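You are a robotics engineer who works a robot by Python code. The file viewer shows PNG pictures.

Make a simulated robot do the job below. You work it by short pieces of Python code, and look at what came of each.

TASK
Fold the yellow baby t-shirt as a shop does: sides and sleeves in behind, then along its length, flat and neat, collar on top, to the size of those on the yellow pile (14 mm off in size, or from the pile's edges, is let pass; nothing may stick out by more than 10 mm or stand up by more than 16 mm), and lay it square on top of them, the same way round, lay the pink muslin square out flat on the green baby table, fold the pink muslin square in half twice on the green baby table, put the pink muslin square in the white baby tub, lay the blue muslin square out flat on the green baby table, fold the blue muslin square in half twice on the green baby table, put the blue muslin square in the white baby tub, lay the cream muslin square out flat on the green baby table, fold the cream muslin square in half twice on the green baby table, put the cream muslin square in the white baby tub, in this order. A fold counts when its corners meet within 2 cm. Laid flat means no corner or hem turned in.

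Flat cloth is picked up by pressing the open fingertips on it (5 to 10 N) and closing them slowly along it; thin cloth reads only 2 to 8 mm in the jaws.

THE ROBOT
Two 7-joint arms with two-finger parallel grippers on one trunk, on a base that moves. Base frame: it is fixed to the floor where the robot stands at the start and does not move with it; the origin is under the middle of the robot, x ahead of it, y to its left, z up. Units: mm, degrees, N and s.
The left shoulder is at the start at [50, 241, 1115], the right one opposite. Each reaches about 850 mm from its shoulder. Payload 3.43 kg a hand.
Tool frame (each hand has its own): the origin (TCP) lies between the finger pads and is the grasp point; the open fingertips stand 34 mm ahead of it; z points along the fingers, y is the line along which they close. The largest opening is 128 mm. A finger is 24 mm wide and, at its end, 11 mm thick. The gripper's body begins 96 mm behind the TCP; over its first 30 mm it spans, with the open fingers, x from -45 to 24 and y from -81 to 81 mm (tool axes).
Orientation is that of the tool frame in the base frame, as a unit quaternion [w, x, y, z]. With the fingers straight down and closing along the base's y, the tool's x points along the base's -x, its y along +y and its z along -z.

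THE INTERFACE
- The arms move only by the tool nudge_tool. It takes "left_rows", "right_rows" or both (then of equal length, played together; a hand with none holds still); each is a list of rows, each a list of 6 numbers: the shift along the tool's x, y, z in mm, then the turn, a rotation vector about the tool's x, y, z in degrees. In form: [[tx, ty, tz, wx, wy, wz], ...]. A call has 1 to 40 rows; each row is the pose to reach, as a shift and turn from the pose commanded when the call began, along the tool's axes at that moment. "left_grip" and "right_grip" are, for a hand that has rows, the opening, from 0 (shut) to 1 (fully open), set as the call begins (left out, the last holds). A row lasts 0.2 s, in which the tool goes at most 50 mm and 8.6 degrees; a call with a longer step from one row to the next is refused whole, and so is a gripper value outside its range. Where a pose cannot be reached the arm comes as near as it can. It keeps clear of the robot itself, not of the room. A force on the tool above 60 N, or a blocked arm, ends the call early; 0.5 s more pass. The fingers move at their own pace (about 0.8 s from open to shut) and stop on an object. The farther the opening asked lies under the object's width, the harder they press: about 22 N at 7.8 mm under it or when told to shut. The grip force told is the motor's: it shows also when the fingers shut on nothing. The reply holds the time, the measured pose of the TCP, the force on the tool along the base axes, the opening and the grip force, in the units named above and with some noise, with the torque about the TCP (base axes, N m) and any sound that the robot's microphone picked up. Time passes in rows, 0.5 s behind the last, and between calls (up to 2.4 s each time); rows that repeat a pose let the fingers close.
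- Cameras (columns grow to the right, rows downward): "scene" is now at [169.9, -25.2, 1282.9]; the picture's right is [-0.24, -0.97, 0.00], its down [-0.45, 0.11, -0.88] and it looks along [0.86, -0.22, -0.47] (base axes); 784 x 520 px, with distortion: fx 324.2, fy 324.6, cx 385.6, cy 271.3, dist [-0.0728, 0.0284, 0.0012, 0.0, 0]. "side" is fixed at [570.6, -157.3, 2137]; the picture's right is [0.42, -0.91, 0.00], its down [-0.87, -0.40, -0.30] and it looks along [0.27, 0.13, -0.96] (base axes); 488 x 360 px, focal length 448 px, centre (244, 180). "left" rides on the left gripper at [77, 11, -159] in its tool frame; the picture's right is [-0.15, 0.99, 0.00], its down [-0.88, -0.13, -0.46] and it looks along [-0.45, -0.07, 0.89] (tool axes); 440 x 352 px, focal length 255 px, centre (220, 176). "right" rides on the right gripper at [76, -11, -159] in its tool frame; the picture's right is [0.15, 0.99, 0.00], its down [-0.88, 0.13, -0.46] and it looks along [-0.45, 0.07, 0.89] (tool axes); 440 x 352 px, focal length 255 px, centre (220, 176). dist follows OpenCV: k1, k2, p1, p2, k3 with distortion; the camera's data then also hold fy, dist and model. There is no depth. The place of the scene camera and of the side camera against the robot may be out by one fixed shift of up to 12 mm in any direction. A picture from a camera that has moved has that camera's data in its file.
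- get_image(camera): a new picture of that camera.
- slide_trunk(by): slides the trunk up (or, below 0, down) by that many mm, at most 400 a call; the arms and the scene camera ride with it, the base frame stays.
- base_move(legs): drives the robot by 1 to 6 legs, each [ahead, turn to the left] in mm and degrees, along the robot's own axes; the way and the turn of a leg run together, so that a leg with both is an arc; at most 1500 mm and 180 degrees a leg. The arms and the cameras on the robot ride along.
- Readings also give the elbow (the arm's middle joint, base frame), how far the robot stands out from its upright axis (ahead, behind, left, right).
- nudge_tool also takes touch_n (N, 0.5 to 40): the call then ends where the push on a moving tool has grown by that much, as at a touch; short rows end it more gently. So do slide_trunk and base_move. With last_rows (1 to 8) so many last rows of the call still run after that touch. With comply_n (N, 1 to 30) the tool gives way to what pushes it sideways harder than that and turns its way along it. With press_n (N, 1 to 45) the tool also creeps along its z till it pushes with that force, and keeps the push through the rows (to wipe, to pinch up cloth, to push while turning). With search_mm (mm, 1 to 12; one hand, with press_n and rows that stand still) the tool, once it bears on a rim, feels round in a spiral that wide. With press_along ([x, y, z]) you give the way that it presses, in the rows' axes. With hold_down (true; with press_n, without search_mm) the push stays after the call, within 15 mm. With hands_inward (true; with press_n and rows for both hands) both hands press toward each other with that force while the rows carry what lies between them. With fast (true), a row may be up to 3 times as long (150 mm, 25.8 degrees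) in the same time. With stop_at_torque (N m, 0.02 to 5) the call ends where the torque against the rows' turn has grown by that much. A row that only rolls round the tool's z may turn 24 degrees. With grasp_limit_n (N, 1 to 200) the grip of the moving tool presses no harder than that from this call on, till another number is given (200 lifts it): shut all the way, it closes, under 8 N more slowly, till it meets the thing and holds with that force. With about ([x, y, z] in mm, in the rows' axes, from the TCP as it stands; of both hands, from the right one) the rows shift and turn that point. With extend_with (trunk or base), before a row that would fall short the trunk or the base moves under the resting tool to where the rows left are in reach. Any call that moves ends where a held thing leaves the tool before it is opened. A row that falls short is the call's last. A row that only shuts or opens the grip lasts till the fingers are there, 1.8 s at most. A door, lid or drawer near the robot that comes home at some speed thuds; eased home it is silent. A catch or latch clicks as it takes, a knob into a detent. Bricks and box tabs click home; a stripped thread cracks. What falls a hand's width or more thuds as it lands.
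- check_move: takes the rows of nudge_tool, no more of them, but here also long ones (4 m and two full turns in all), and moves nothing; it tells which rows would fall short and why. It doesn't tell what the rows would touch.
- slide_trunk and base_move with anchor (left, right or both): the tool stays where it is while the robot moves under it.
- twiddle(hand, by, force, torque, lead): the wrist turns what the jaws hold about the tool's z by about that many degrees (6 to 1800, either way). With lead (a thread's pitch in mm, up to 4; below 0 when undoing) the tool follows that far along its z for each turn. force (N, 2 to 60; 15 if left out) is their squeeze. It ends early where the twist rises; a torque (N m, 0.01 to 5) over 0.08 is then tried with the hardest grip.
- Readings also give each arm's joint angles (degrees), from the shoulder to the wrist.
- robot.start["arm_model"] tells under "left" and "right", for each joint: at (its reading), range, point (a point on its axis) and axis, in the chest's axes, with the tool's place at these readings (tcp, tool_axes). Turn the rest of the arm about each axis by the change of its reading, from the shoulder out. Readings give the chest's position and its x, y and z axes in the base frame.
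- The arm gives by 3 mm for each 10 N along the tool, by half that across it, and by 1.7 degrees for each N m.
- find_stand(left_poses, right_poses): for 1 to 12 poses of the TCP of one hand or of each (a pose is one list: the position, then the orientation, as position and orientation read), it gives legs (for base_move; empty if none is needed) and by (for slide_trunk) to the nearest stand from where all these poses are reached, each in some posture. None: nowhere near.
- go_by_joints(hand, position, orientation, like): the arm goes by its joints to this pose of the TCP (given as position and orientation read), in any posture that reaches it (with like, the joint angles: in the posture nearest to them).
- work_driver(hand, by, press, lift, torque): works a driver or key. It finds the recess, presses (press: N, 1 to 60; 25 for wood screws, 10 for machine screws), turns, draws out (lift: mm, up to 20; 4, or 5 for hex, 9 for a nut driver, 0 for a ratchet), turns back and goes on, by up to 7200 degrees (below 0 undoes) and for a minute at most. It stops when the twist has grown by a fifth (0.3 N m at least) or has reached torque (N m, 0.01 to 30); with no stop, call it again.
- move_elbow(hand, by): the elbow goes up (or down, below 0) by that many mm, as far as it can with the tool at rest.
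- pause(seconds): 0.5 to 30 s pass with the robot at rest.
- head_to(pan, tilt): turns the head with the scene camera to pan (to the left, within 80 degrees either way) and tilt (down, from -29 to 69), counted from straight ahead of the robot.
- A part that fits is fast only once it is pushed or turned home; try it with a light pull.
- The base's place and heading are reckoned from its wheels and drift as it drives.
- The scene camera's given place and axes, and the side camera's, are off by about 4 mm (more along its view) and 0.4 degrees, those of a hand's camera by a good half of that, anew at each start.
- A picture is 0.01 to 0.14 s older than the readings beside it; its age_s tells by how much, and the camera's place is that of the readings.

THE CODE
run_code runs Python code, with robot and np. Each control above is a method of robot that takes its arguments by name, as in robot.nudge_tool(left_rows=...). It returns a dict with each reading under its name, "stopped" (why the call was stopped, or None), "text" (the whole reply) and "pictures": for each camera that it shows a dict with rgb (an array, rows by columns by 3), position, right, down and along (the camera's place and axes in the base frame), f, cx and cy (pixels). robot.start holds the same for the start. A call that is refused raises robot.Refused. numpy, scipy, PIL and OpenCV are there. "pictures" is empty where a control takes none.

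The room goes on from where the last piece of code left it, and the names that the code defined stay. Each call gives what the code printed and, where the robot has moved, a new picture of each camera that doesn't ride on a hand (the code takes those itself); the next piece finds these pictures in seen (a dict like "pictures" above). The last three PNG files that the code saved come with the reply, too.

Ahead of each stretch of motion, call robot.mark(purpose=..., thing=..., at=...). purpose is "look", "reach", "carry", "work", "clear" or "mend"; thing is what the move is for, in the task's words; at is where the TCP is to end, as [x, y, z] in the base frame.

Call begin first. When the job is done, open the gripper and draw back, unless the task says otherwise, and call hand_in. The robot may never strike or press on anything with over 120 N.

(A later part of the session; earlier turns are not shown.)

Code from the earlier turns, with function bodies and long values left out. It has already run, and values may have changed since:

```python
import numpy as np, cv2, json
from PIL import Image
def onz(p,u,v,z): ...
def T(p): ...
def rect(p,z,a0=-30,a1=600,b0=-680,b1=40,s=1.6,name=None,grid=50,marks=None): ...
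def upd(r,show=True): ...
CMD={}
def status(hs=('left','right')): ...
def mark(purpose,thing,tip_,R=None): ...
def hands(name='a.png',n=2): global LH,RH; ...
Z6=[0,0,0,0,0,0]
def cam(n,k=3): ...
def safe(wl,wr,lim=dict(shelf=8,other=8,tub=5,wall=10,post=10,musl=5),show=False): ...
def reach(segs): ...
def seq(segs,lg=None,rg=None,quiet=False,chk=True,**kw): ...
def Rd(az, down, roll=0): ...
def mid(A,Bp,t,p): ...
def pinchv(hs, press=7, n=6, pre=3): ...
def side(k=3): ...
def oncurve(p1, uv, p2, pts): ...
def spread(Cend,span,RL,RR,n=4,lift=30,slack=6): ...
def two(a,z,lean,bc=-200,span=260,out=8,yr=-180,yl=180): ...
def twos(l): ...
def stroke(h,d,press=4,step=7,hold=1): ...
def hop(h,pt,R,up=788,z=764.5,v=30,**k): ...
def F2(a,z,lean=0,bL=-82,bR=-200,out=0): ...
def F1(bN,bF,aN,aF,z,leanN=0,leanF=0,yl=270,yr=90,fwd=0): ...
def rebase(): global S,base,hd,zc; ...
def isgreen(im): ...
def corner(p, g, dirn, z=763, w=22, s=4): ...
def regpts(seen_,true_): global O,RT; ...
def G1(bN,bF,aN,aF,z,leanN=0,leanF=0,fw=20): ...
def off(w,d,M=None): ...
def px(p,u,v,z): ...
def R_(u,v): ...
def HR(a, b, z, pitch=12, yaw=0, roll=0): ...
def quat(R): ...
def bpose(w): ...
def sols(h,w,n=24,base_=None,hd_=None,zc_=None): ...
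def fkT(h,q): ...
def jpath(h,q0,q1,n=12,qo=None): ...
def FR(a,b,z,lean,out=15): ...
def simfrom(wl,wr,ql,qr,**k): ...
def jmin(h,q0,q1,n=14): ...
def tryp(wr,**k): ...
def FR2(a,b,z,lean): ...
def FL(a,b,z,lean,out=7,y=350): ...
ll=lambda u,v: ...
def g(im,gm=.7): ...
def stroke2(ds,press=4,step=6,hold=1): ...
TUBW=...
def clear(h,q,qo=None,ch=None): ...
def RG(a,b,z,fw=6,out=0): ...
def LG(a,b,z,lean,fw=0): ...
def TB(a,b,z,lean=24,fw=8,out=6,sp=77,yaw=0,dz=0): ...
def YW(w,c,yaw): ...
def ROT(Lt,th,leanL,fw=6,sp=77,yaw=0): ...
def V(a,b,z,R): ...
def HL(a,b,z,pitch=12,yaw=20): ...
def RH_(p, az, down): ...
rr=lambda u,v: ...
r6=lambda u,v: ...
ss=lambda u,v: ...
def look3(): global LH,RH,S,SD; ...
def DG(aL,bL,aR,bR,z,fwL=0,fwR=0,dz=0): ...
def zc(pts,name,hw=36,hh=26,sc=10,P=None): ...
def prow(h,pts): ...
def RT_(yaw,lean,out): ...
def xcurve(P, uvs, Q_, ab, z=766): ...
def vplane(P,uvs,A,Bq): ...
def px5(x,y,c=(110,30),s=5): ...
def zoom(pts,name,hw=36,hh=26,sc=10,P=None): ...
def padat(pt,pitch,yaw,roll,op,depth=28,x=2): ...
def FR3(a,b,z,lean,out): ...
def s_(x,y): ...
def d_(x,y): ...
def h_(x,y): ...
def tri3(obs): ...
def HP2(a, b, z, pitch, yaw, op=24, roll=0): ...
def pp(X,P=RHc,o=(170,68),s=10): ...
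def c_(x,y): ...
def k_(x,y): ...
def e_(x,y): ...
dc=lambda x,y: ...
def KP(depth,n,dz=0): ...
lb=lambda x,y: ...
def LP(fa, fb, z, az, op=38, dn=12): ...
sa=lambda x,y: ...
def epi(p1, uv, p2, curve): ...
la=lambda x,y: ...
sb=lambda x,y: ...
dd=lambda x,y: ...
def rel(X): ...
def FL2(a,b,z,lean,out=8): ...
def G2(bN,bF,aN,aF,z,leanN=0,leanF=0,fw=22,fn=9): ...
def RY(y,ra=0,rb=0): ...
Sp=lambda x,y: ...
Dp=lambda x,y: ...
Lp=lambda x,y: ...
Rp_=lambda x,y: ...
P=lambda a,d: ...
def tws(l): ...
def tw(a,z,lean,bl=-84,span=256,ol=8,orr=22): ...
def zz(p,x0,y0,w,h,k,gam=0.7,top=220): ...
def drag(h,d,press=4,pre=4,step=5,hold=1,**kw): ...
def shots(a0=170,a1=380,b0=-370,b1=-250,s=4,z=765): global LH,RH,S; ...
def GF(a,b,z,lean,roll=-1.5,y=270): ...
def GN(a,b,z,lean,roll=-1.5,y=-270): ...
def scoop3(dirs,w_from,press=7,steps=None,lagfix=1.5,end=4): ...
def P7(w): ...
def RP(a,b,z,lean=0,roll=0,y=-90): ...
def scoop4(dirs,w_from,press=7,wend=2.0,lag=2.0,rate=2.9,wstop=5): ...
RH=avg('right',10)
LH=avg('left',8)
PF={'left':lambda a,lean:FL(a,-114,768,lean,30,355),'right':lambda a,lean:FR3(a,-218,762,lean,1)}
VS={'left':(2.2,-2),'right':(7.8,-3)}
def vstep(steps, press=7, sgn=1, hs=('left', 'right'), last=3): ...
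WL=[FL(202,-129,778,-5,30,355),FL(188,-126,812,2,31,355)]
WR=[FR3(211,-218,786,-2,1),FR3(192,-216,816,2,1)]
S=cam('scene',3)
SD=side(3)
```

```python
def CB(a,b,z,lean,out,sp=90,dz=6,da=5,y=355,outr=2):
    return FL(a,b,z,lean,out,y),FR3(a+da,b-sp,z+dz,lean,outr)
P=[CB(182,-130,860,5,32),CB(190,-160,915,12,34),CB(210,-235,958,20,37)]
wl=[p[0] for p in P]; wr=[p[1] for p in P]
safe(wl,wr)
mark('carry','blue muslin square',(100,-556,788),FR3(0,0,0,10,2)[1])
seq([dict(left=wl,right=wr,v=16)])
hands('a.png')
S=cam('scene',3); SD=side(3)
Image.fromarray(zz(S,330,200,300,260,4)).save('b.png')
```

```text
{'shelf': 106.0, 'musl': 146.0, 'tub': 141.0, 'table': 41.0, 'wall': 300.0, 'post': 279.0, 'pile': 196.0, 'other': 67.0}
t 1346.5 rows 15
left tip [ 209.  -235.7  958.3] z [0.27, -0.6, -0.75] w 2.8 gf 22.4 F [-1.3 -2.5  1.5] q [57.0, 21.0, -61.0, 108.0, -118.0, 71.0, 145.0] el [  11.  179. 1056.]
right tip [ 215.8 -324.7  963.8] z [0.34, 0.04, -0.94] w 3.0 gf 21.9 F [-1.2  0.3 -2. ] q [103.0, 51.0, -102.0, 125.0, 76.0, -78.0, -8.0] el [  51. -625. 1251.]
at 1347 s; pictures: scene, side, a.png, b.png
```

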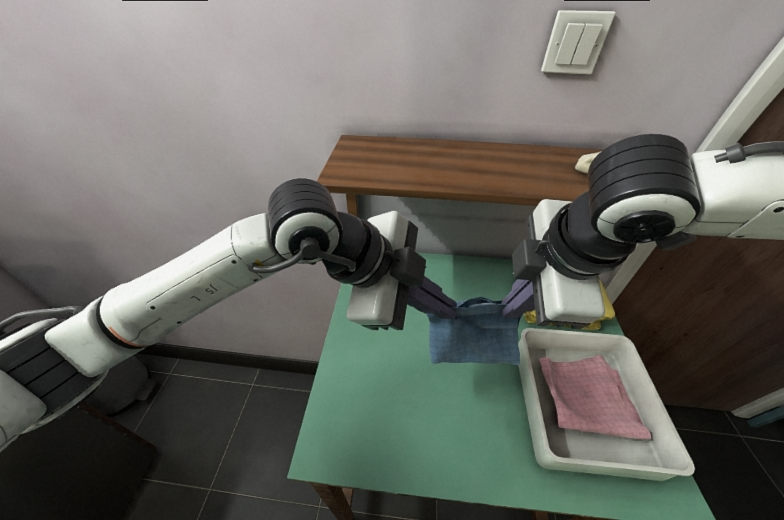

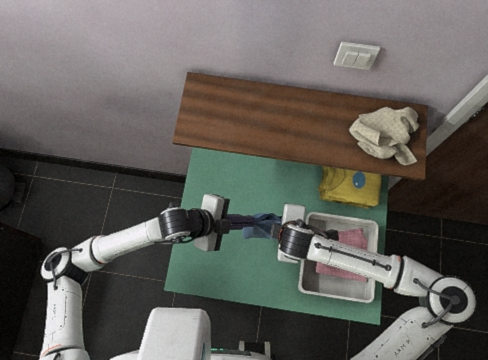

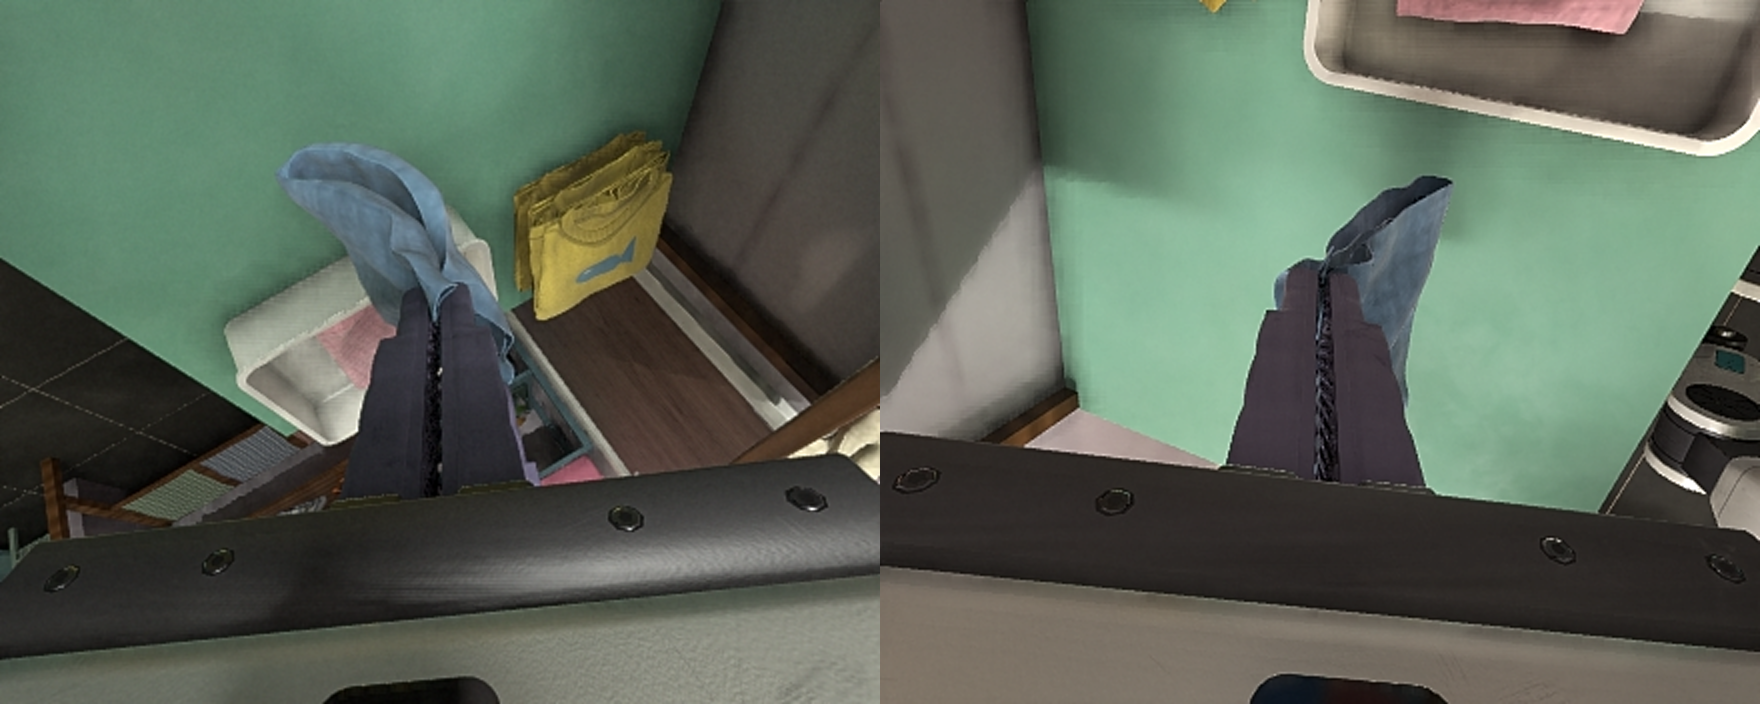

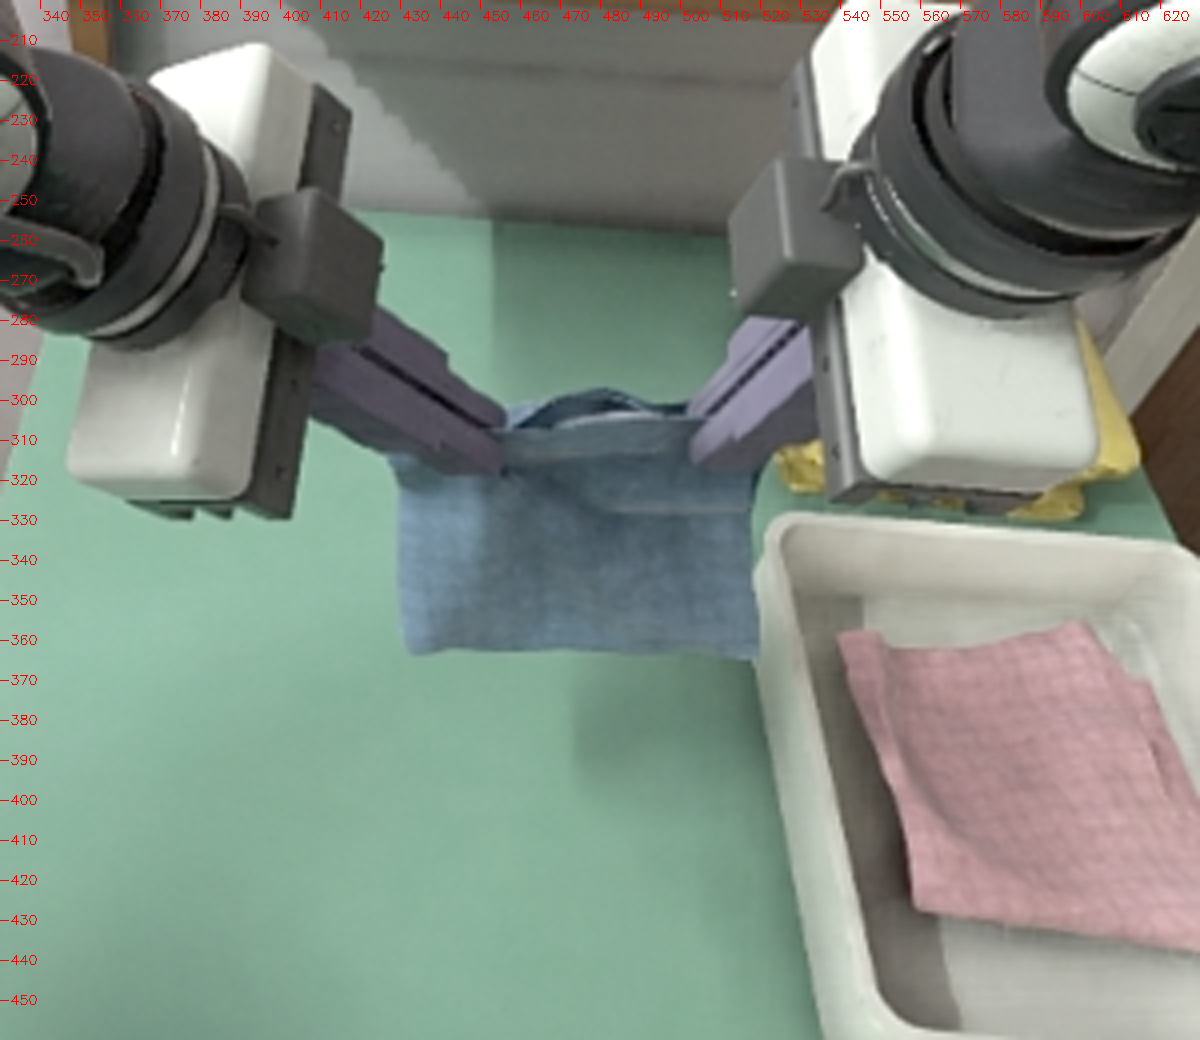

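```python
print(tri3([(S,432.5,364),(LH,139,88)]) if False else '')
```

```text
at 1347 s; pictures: none, as the robot has not moved
```

```python
print('left low',tri3([(S,(432.5,364)),(LH,(139,88))]))
print('right low',tri3([(S,(519,365)),(RH,(286,91))]))
for uv in [(523,330),(622,337),(692,470),(541,463)]: print(T(onz(S,*uv,825)).round())
for uv in [(540,358),(600,355),(651,437),(559,427)]: print('pink',T(onz(S,*uv,772)).round())
```

```text
left low (array([ 176.1, -222. ,  858.8]), [1.5, 1.5])
right low (array([ 187.1, -365. ,  857.4]), [0.2, 0.2])
[ 283. -399.  825.]
[ 285. -591.  825.]
[  60. -599.  825.]
[  49. -383.  825.]
pink [ 257. -445.  772.]
pink [ 275. -571.  772.]
pink [ 120. -602.  772.]
pink [ 124. -448.  772.]
at 1347 s; pictures: none, as the robot has not moved
```

```python
P=[CB(225,-340,955,24,38),CB(246,-440,945,28,41),CB(252,-456,915,30,42),CB(252,-456,880,30,42),CB(225,-456,879,30,42),CB(185,-456,869,28,40),CB(150,-456,843,26,38),CB(128,-456,810,23,37),CB(119,-456,786,20,36)]
wl=[p[0] for p in P]; wr=[p[1] for p in P]
try: safe(wl,wr,show=True)
except Exception as e: print(e)
print(reach([dict(left=wl,right=wr,v=16)]))
```

```text
0 0.0 e 0.0 0.0 [  59   22  -63  108 -117   70  146] [ 97  51 -95 125  74 -82  -9] [108, 150, 141, 182, 313, 305, 195, 67]
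0 1.0 e 0.0 0.0 [  60    5  -68   95 -128   66  150] [ 82  72 -81 129  68 -80 -26] [99, 135, 127, 178, 304, 323, 163, 68]
1 1.0 e 0.0 0.0 [  65  -10  -76   76 -130   53  151] [ 50  86 -53 123  69 -67 -45] [84, 120, 103, 166, 286, 347, 136, 68]
2 1.0 e 0.0 0.0 [  61  -12  -78   70 -134   47  148] [ 33  88 -42 121  64 -59 -45] [85, 125, 77, 136, 280, 350, 109, 69]
3 1.0 e 0.0 0.0 [  57  -13  -78   67 -136   44  146] [ 29  86 -45 119  59 -55 -43] [101, 140, 48, 101, 280, 350, 83, 69]
4 1.0 e 0.0 0.0 [  52  -11  -76   74 -143   48  148] [ 20  92 -40 125  57 -50 -38] [124, 165, 50, 100, 307, 374, 105, 69]
5 1.0 e 0.0 0.0 [  47  -12  -76   80 -149   55  153] [ 21  99 -47 130  54 -46 -32] [161, 202, 44, 90, 347, 410, 138, 68]
6 1.0 e 0.0 0.0 [  42  -12  -77   83 -155   59  156] [ 19 101 -53 133  47 -42 -26] [199, 239, 35, 65, 382, 442, 167, 68]
7 1.0 e 0.0 0.0 [  38  -12  -78   81 -156   58  156] [ 14  99 -54 132  43 -41 -24] [223, 264, 31, 33, 400, 459, 186, 68]
8 1.0 e 0.0 0.0 [  37  -13  -79   78 -154   57  156] [ 12  95 -53 129  45 -43 -27] [234, 274, 11, 10, 404, 463, 195, 67]
{'shelf': 83.0, 'musl': 120.0, 'tub': 11.0, 'table': 10.0, 'wall': 280.0, 'post': 305.0, 'pile': 83.0, 'other': 67.0}
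(31, 'every row is in reach')
at 1347 s; pictures: scene, side
```

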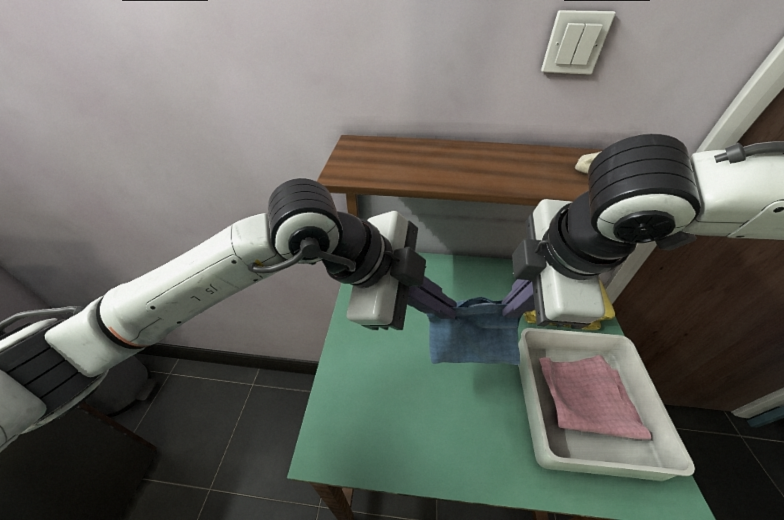

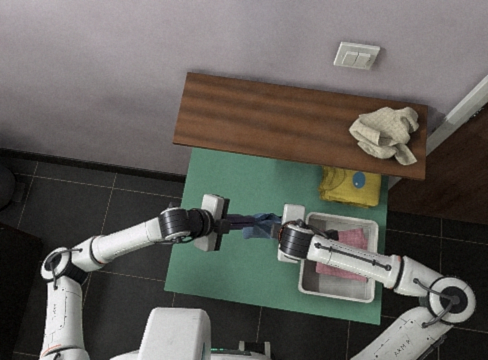

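```python
P=[CB(225,-340,955,24,38),CB(246,-440,945,28,41),CB(252,-456,915,30,42),CB(252,-456,884,30,42)]
wl=[p[0] for p in P]; wr=[p[1] for p in P]
seq([dict(left=wl[:2],right=wr[:2],v=20),dict(left=wl[2:],right=wr[2:],v=12)])
hands('a.png')
S=cam('scene',3); SD=side(3)
Image.fromarray(zz(S,480,260,240,230,5)).save('b.png')
```

```text
t 1351.2 rows 21
left tip [ 251.5 -456.5  885. ] z [0.37, -0.67, -0.64] w 2.8 gf 22.5 F [-0.  -2.6  2.6] q [55.0, -13.0, -74.0, 67.0, -137.0, 46.0, 143.0] el [  23.   -4. 1040.]
right tip [ 257.7 -545.7  889.7] z [0.5, 0.04, -0.87] w 3.0 gf 21.9 F [-0.1  2.4 -2. ] q [91.0, 87.0, -108.0, 119.0, 61.0, -52.0, -42.0] el [-114. -724. 1202.]
at 1351 s; pictures: scene, side, a.png, b.png
```

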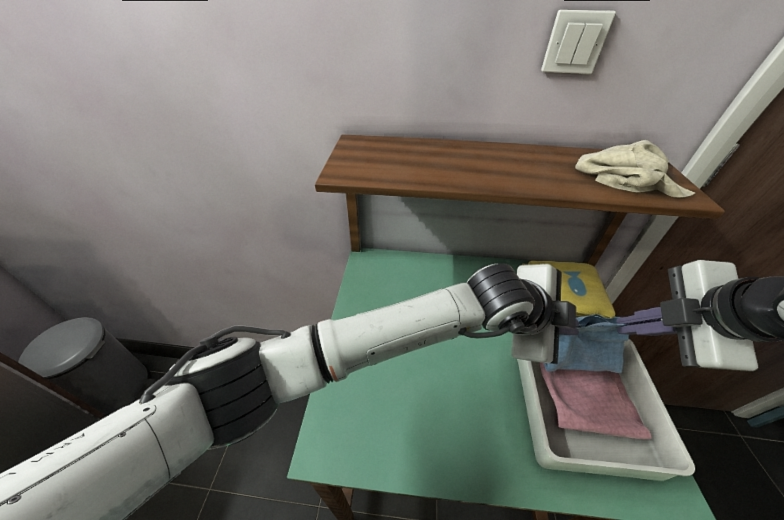

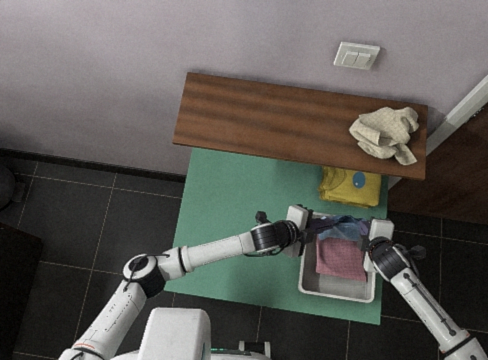

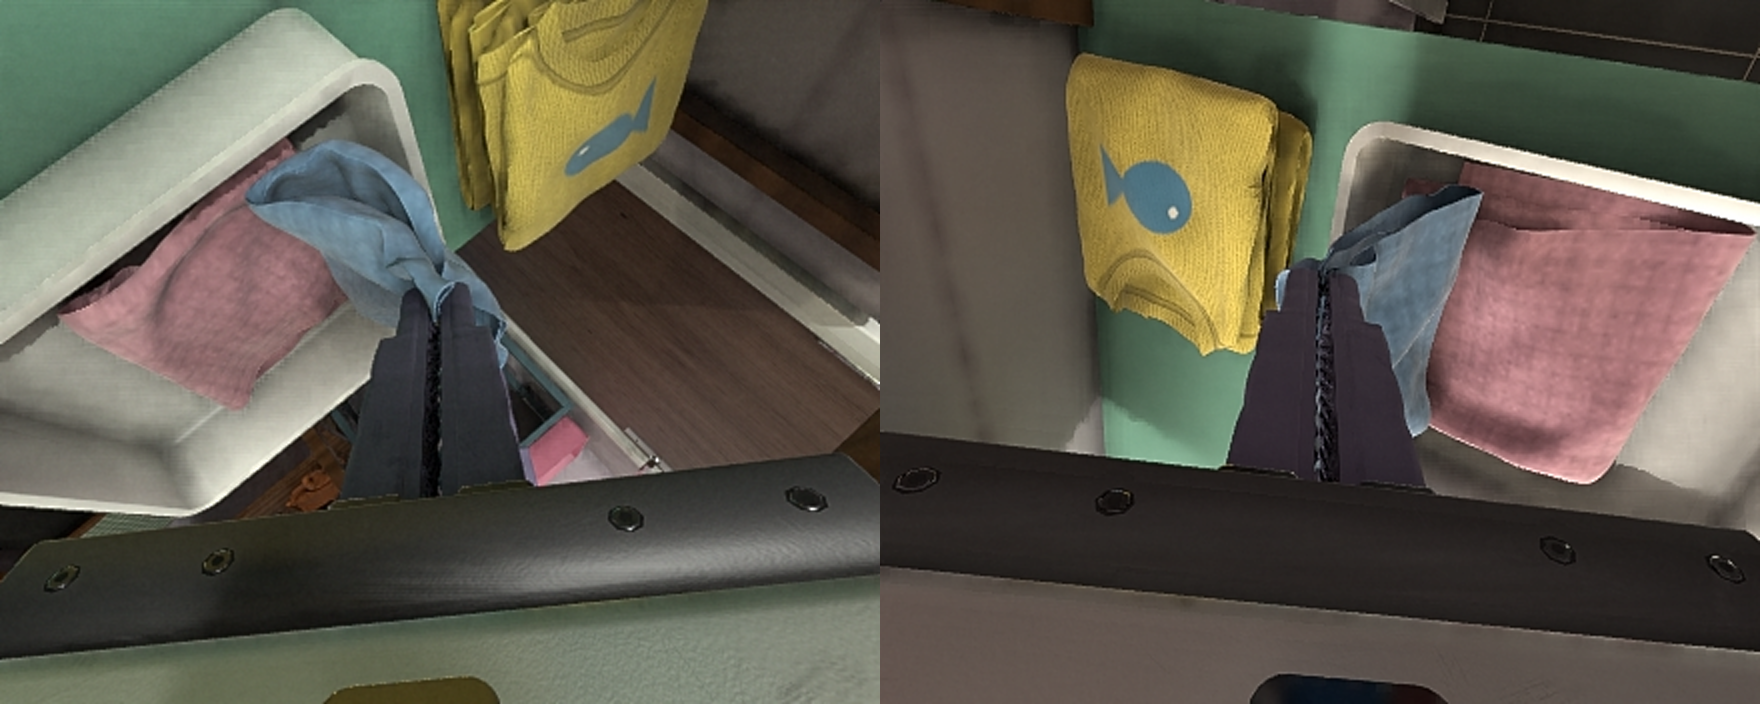

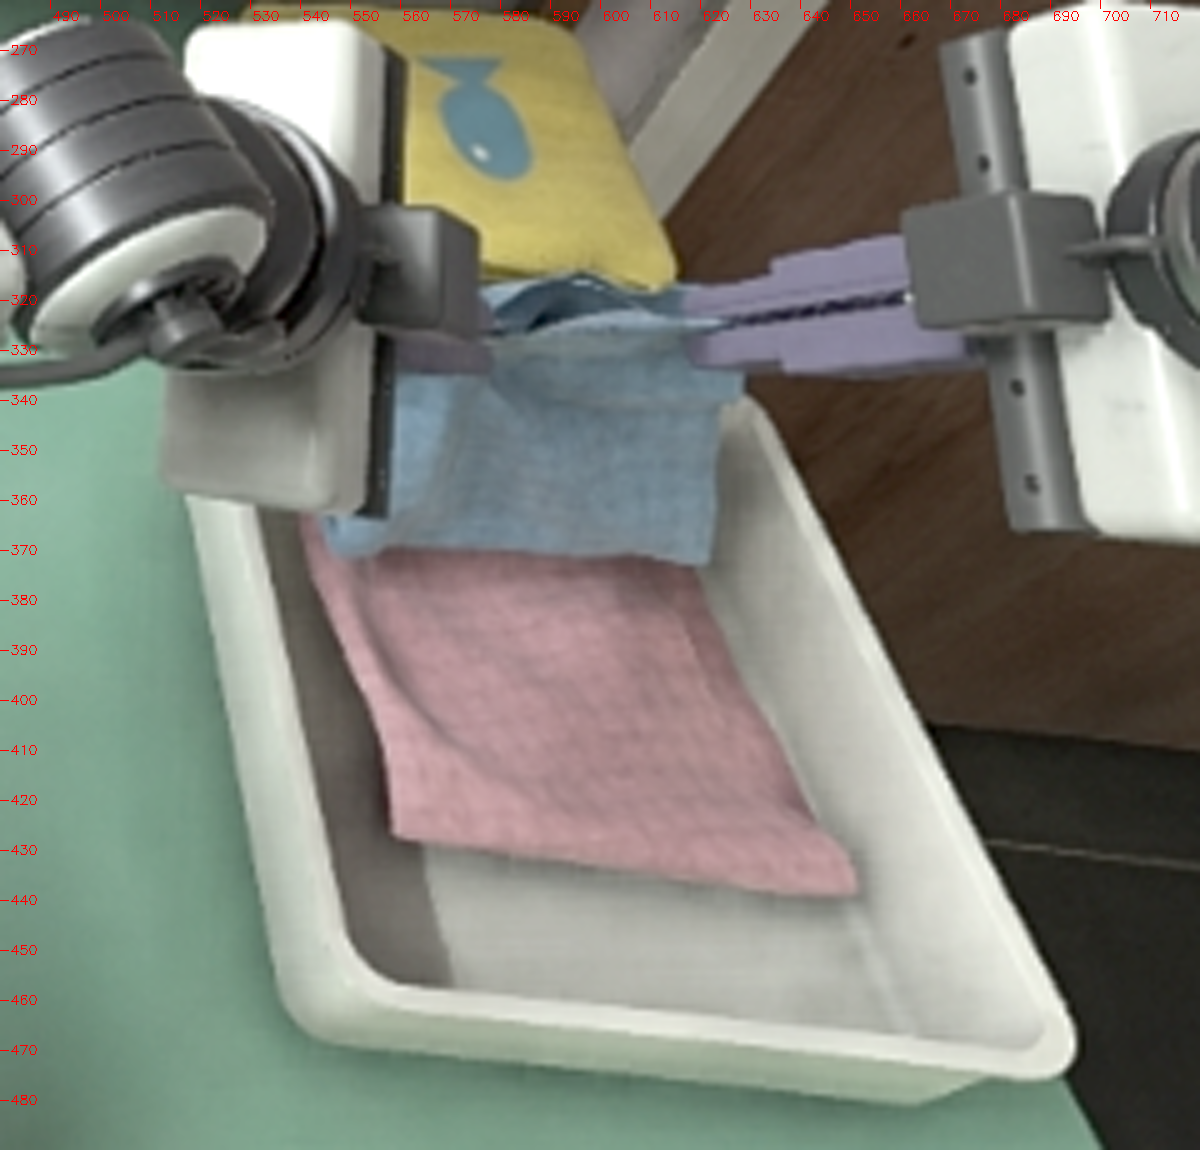

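```python
print('left low',tri3([(S,(547.5,372)),(LH,(123,100))]))
print('right low',tri3([(S,(621.8,373)),(RH,(301,96))]))
print('pink near left',tri3([(S,(558.5,426.5)),(LH,(29,156))]),tri3([(S,(558.5,426.5)),(RH,(358,242))]))
print('pink near right',tri3([(S,(651,438)),(LH,(121,204))]),tri3([(S,(651,438)),(RH,(438,115))]))
```

```text
left low (array([ 218.1, -444.6,  788.2]), [0.4, 0.4])
right low (array([ 228.5, -586.5,  788.9]), [0.9, 0.9])
pink near left (array([ 123.1, -445.6,  774.3]), [0.5, 0.5]) (array([ 121.1, -444.6,  778. ]), [0.9, 0.9])
pink near right (array([ 118. , -598.8,  777.8]), [2.2, 2.2]) (array([ 115.5, -596.3,  778.7]), [0.6, 0.6])
at 1351 s; pictures: none, as the robot has not moved
```

```python
P=[CB(252,-455,868,30,42),CB(238,-455,871,30,42),CB(220,-455,872,30,42),CB(195,-455,869,29,41),CB(170,-456,858,28,40)]
wl=[p[0] for p in P]; wr=[p[1] for p in P]
seq([dict(left=wl,right=wr,v=9)])
hands('a.png')
S=cam('scene',3); SD=side(3)
Image.fromarray(zz(S,480,260,240,230,5)).save('b.png')
```

```text
t 1354.5 rows 14
left tip [ 170.2 -456.2  859. ] z [0.36, -0.65, -0.67] w 2.8 gf 21.6 F [ 0.2 -3.2  1.8] q [47.0, -10.0, -79.0, 82.0, -151.0, 54.0, 156.0] el [  -2.    7. 1004.]
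right tip [ 176.  -545.9  864.1] z [0.47, 0.04, -0.88] w 3.0 gf 22.4 F [ 0.   2.2 -3.2] q [92.0, 99.0, -116.0, 132.0, 52.0, -51.0, -38.0] el [-176. -732. 1198.]
at 1355 s; pictures: scene, side, a.png, b.png
```

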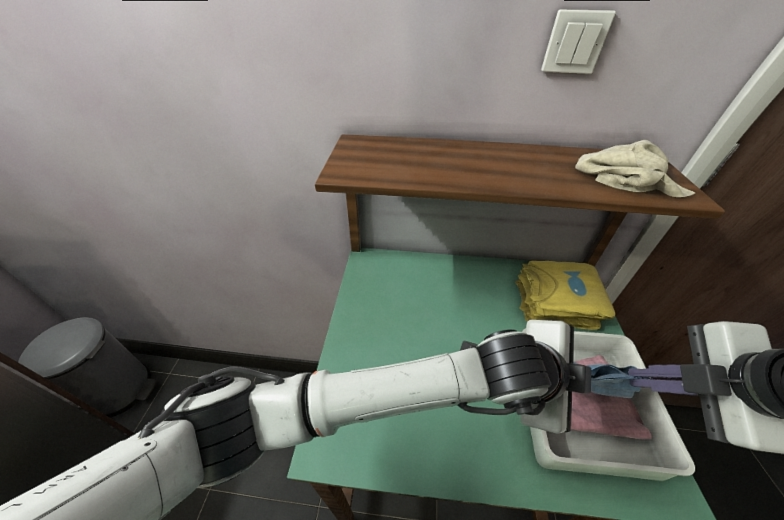

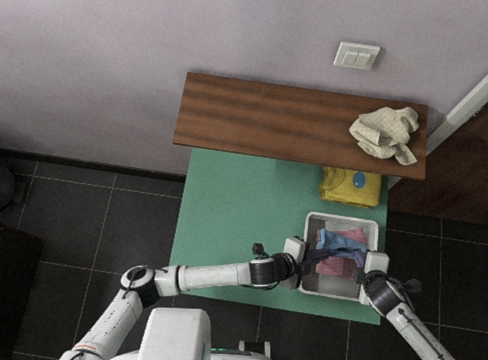

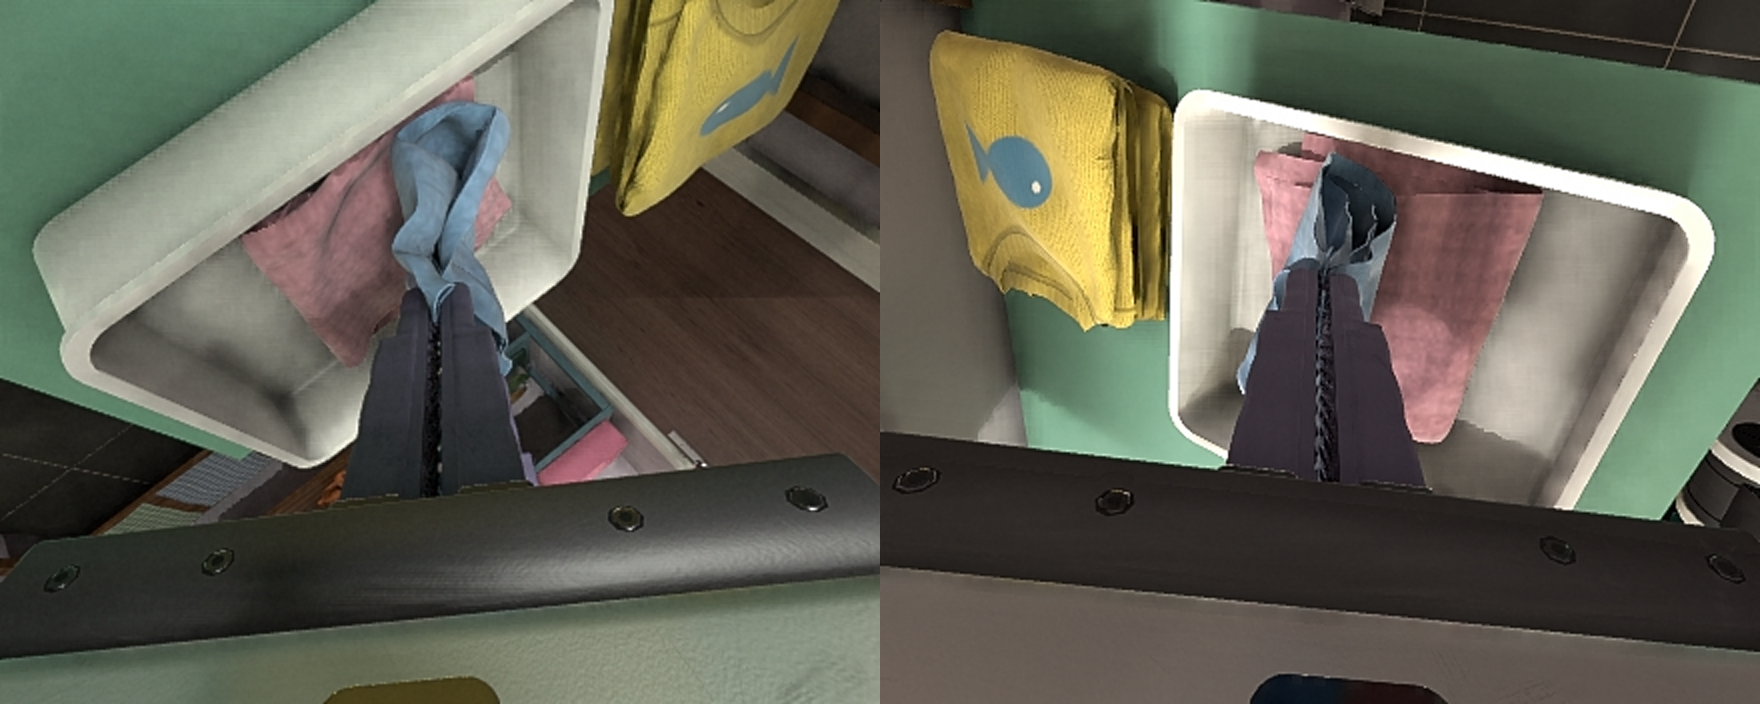

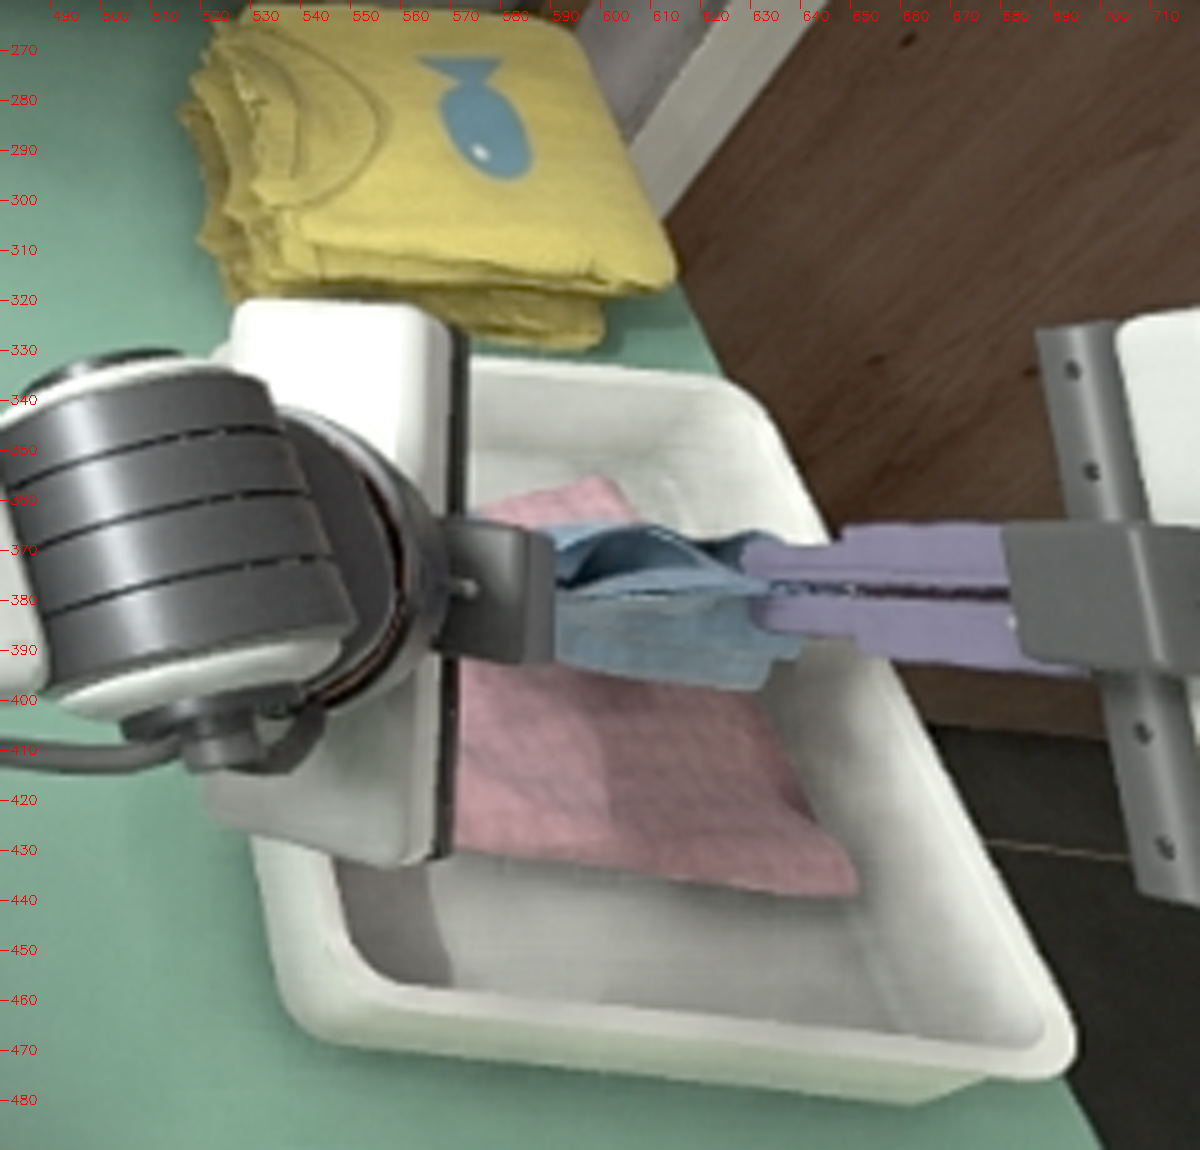

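```python
P=[CB(142,-456,841,27,39,dz=5),CB(120,-456,815,25,37,dz=3),CB(107,-456,793,24,36,dz=0),CB(104,-456,784,24,36,dz=-4)]
wl=[p[0] for p in P]; wr=[p[1] for p in P]
try: safe(wl,wr,lim=dict(shelf=8,other=8,tub=3),show=True)
except Exception as e: print(e)
print(reach([dict(left=wl,right=wr,v=9)]))
print(TUBW)
```

```text
0 0.0 e 0.0 0.0 [  44  -11  -75   82 -152   56  153] [ 44  98 -72 132  50 -46 -32] [178, 220, 39, 80, 361, 422, 149, 68]
0 1.0 e 0.0 0.0 [  39  -11  -76   85 -158   59  154] [ 19 102 -56 135  42 -40 -22] [210, 250, 35, 63, 390, 448, 174, 68]
1 1.0 e 0.0 0.0 [  36  -12  -78   84 -160   60  156] [ 14 101 -57 134  36 -39 -18] [235, 275, 28, 38, 412, 469, 195, 68]
2 1.0 e 0.0 0.0 [  33  -12  -79   83 -162   59  157] [ 10  99 -58 133  30 -38 -14] [254, 295, 15, 16, 424, 481, 208, 68]
3 1.0 e 0.0 0.0 [  32  -12  -79   82 -163   58  156] [  9  97 -59 131  27 -38 -12] [263, 304, 9, 7, 427, 484, 211, 68]
{'shelf': 178.0, 'musl': 220.0, 'tub': 9.0, 'table': 7.0, 'wall': 361.0, 'post': 422.0, 'pile': 149.0, 'other': 68.0}
(15, 'every row is in reach')
[((52, -410, 762), (290, -392, 827)), ((52, -620, 762), (290, -602, 827)), ((52, -620, 762), (70, -392, 827)), ((272, -620, 762), (290, -392, 827)), ((52, -620, 700), (290, -392, 760))]
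at 1355 s; pictures: scene, side
```

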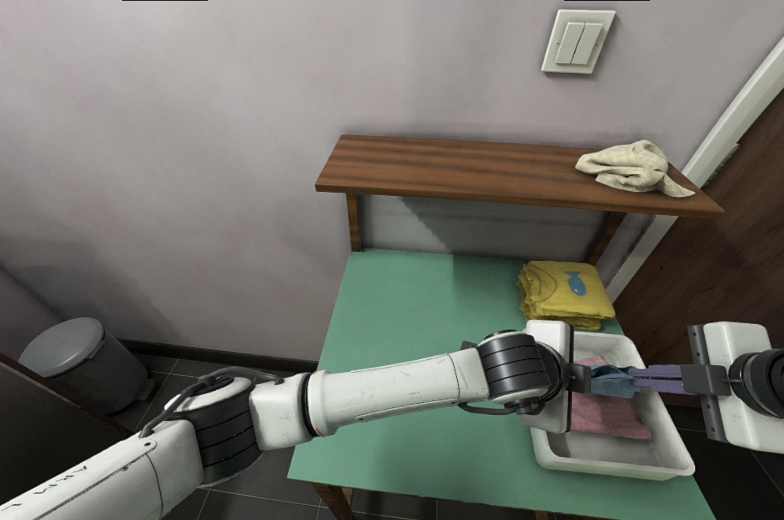

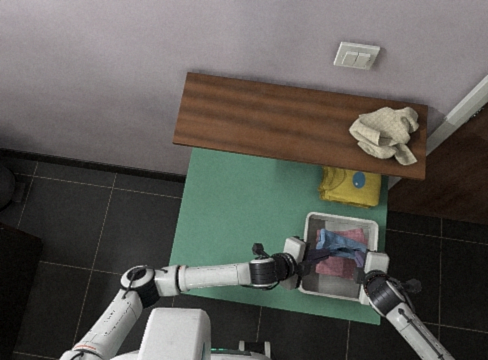

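```python
P=[CB(142,-456,841,26,39,dz=5),CB(120,-456,815,23,37,dz=3),CB(109,-456,794,19,36,dz=0),CB(107,-456,784,17,36,dz=-4)]
wl=[p[0] for p in P]; wr=[p[1] for p in P]
seq([dict(left=wl,right=wr,v=9)])
hands('a.png')
S=cam('scene',3); SD=side(3)
Image.fromarray(np.hstack([zz(S,500,290,240,220,4),cv2.resize(rect(SD,780,20,320,-660,-360,3,grid=20),(880,880))])).save('b.png')
```

```text
t 1357.8 rows 14
left tip [ 106.7 -456.4  784.6] z [0.23, -0.59, -0.77] w 2.8 gf 21.5 F [ 1.2 -2.3  1.9] q [40.0, -12.0, -82.0, 79.0, -150.0, 57.0, 159.0] el [-31.  -5. 979.]
right tip [ 113.2 -546.5  780.4] z [0.29, 0.04, -0.96] w 3.0 gf 22.6 F [-1.7  2.2  0.1] q [83.0, 94.0, -122.0, 128.0, 49.0, -48.0, -34.0] el [-152. -731. 1197.]
at 1358 s; pictures: scene, side, a.png, b.png
```

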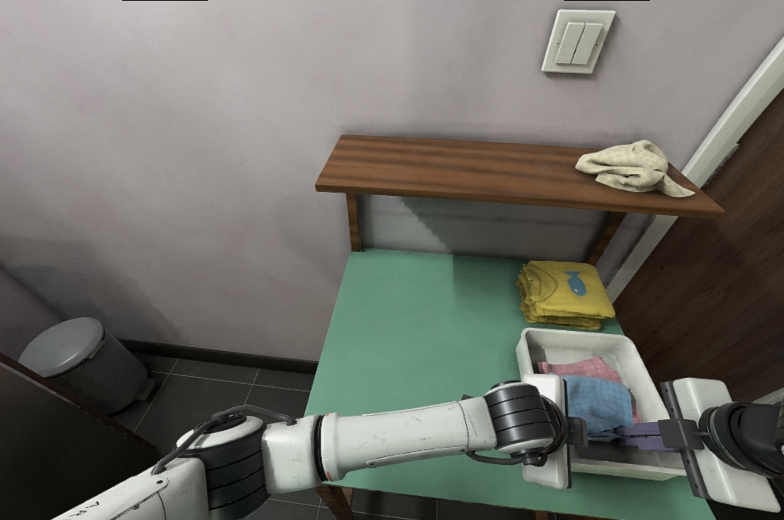

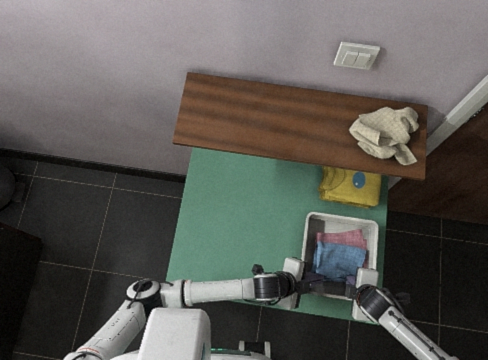

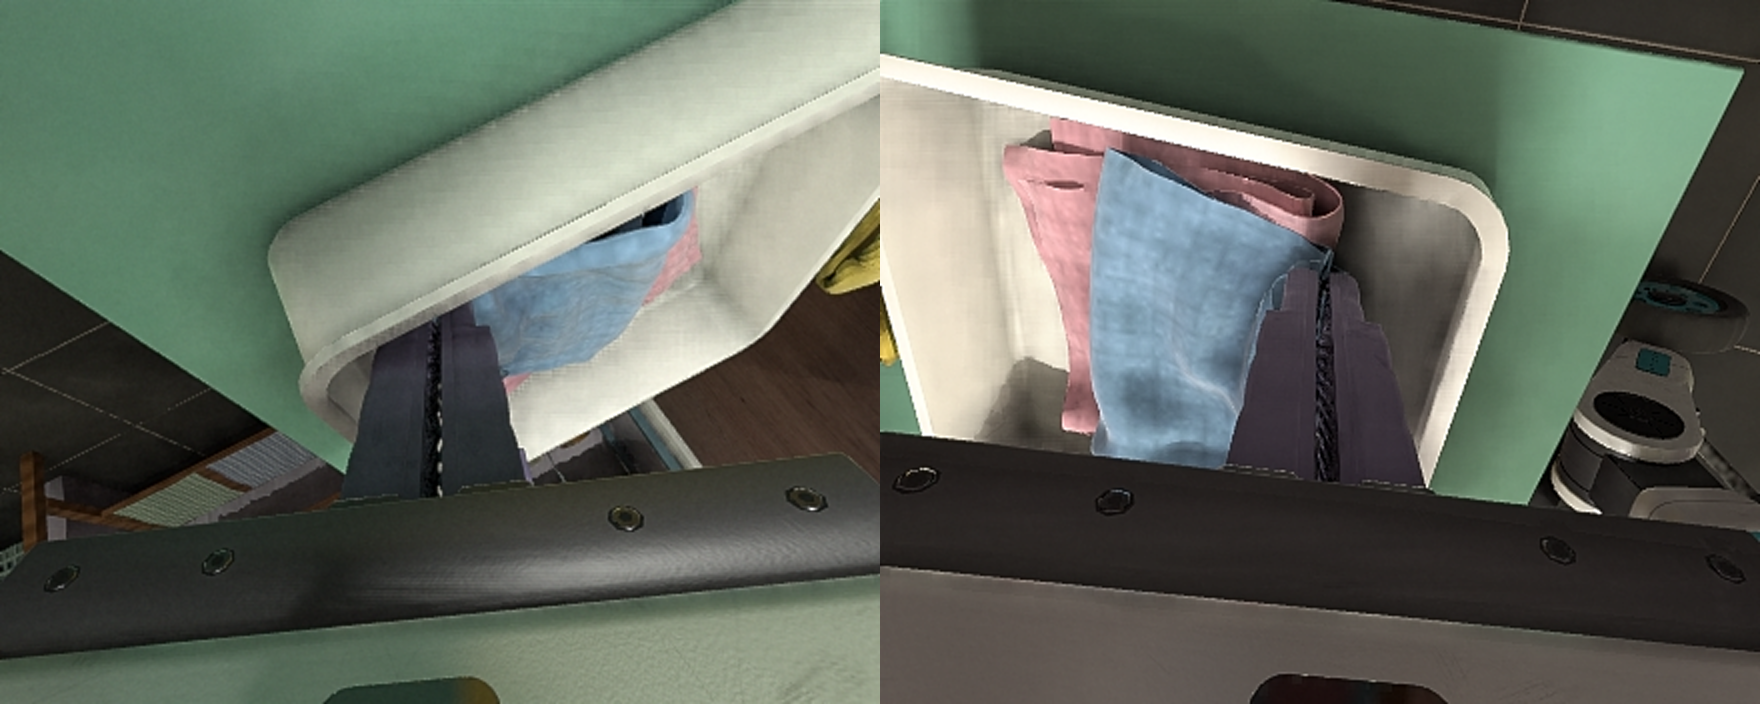

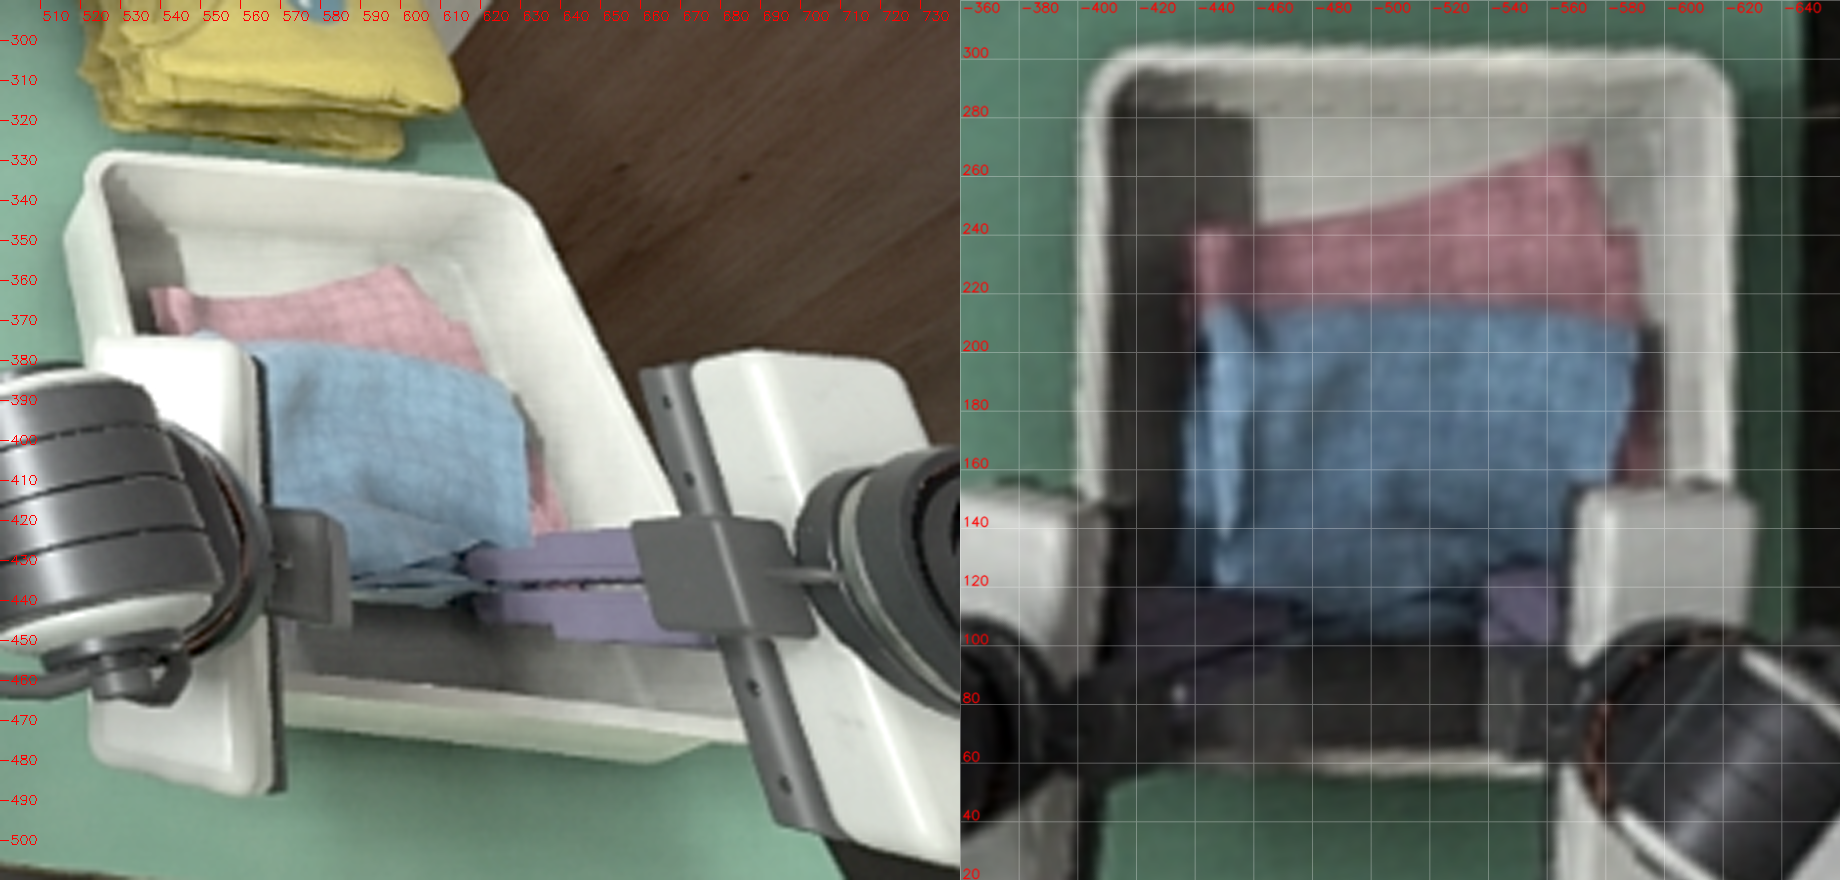

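```python
mark('clear','blue muslin square',(105,-546,850),FR3(0,0,0,10,2)[1])
P=[CB(107,-456,784,16,36,dz=-4)]
seq([dict(left=[P[0][0]],right=[P[0][1]],v=9,hold=2)],lg=17,rg=20,quiet=True)
P=[CB(102,-455,796,12,36,dz=-4),CB(100,-452,812,10,36,dz=-2),CB(104,-445,845,10,36,dz=4,sp=100)]
wl=[p[0] for p in P]; wr=[p[1] for p in P]
seq([dict(left=wl,right=wr,v=8)])
hands('a.png')
S=cam('scene',3); SD=side(3)
Image.fromarray(np.hstack([zz(S,500,290,240,220,4),cv2.resize(rect(SD,780,20,320,-660,-360,3,grid=20),(880,880))])).save('b.png')
```

```text
t 1361.5 rows 11
left tip [ 104.3 -444.1  845.4] z [0.14, -0.59, -0.79] w 16.6 gf 0.1 F [ 0.3 -0.3  2.7] q [45.0, -12.0, -76.0, 85.0, -139.0, 67.0, 160.0] el [  -8.    1. 1000.]
right tip [ 109.  -545.1  848.3] z [0.18, 0.04, -0.98] w 20.0 gf 0.0 F [-0.2 -1.2 -0.5] q [89.0, 97.0, -110.0, 131.0, 70.0, -65.0, -46.0] el [-166. -732. 1201.]
at 1362 s; pictures: scene, side, a.png, b.png
```

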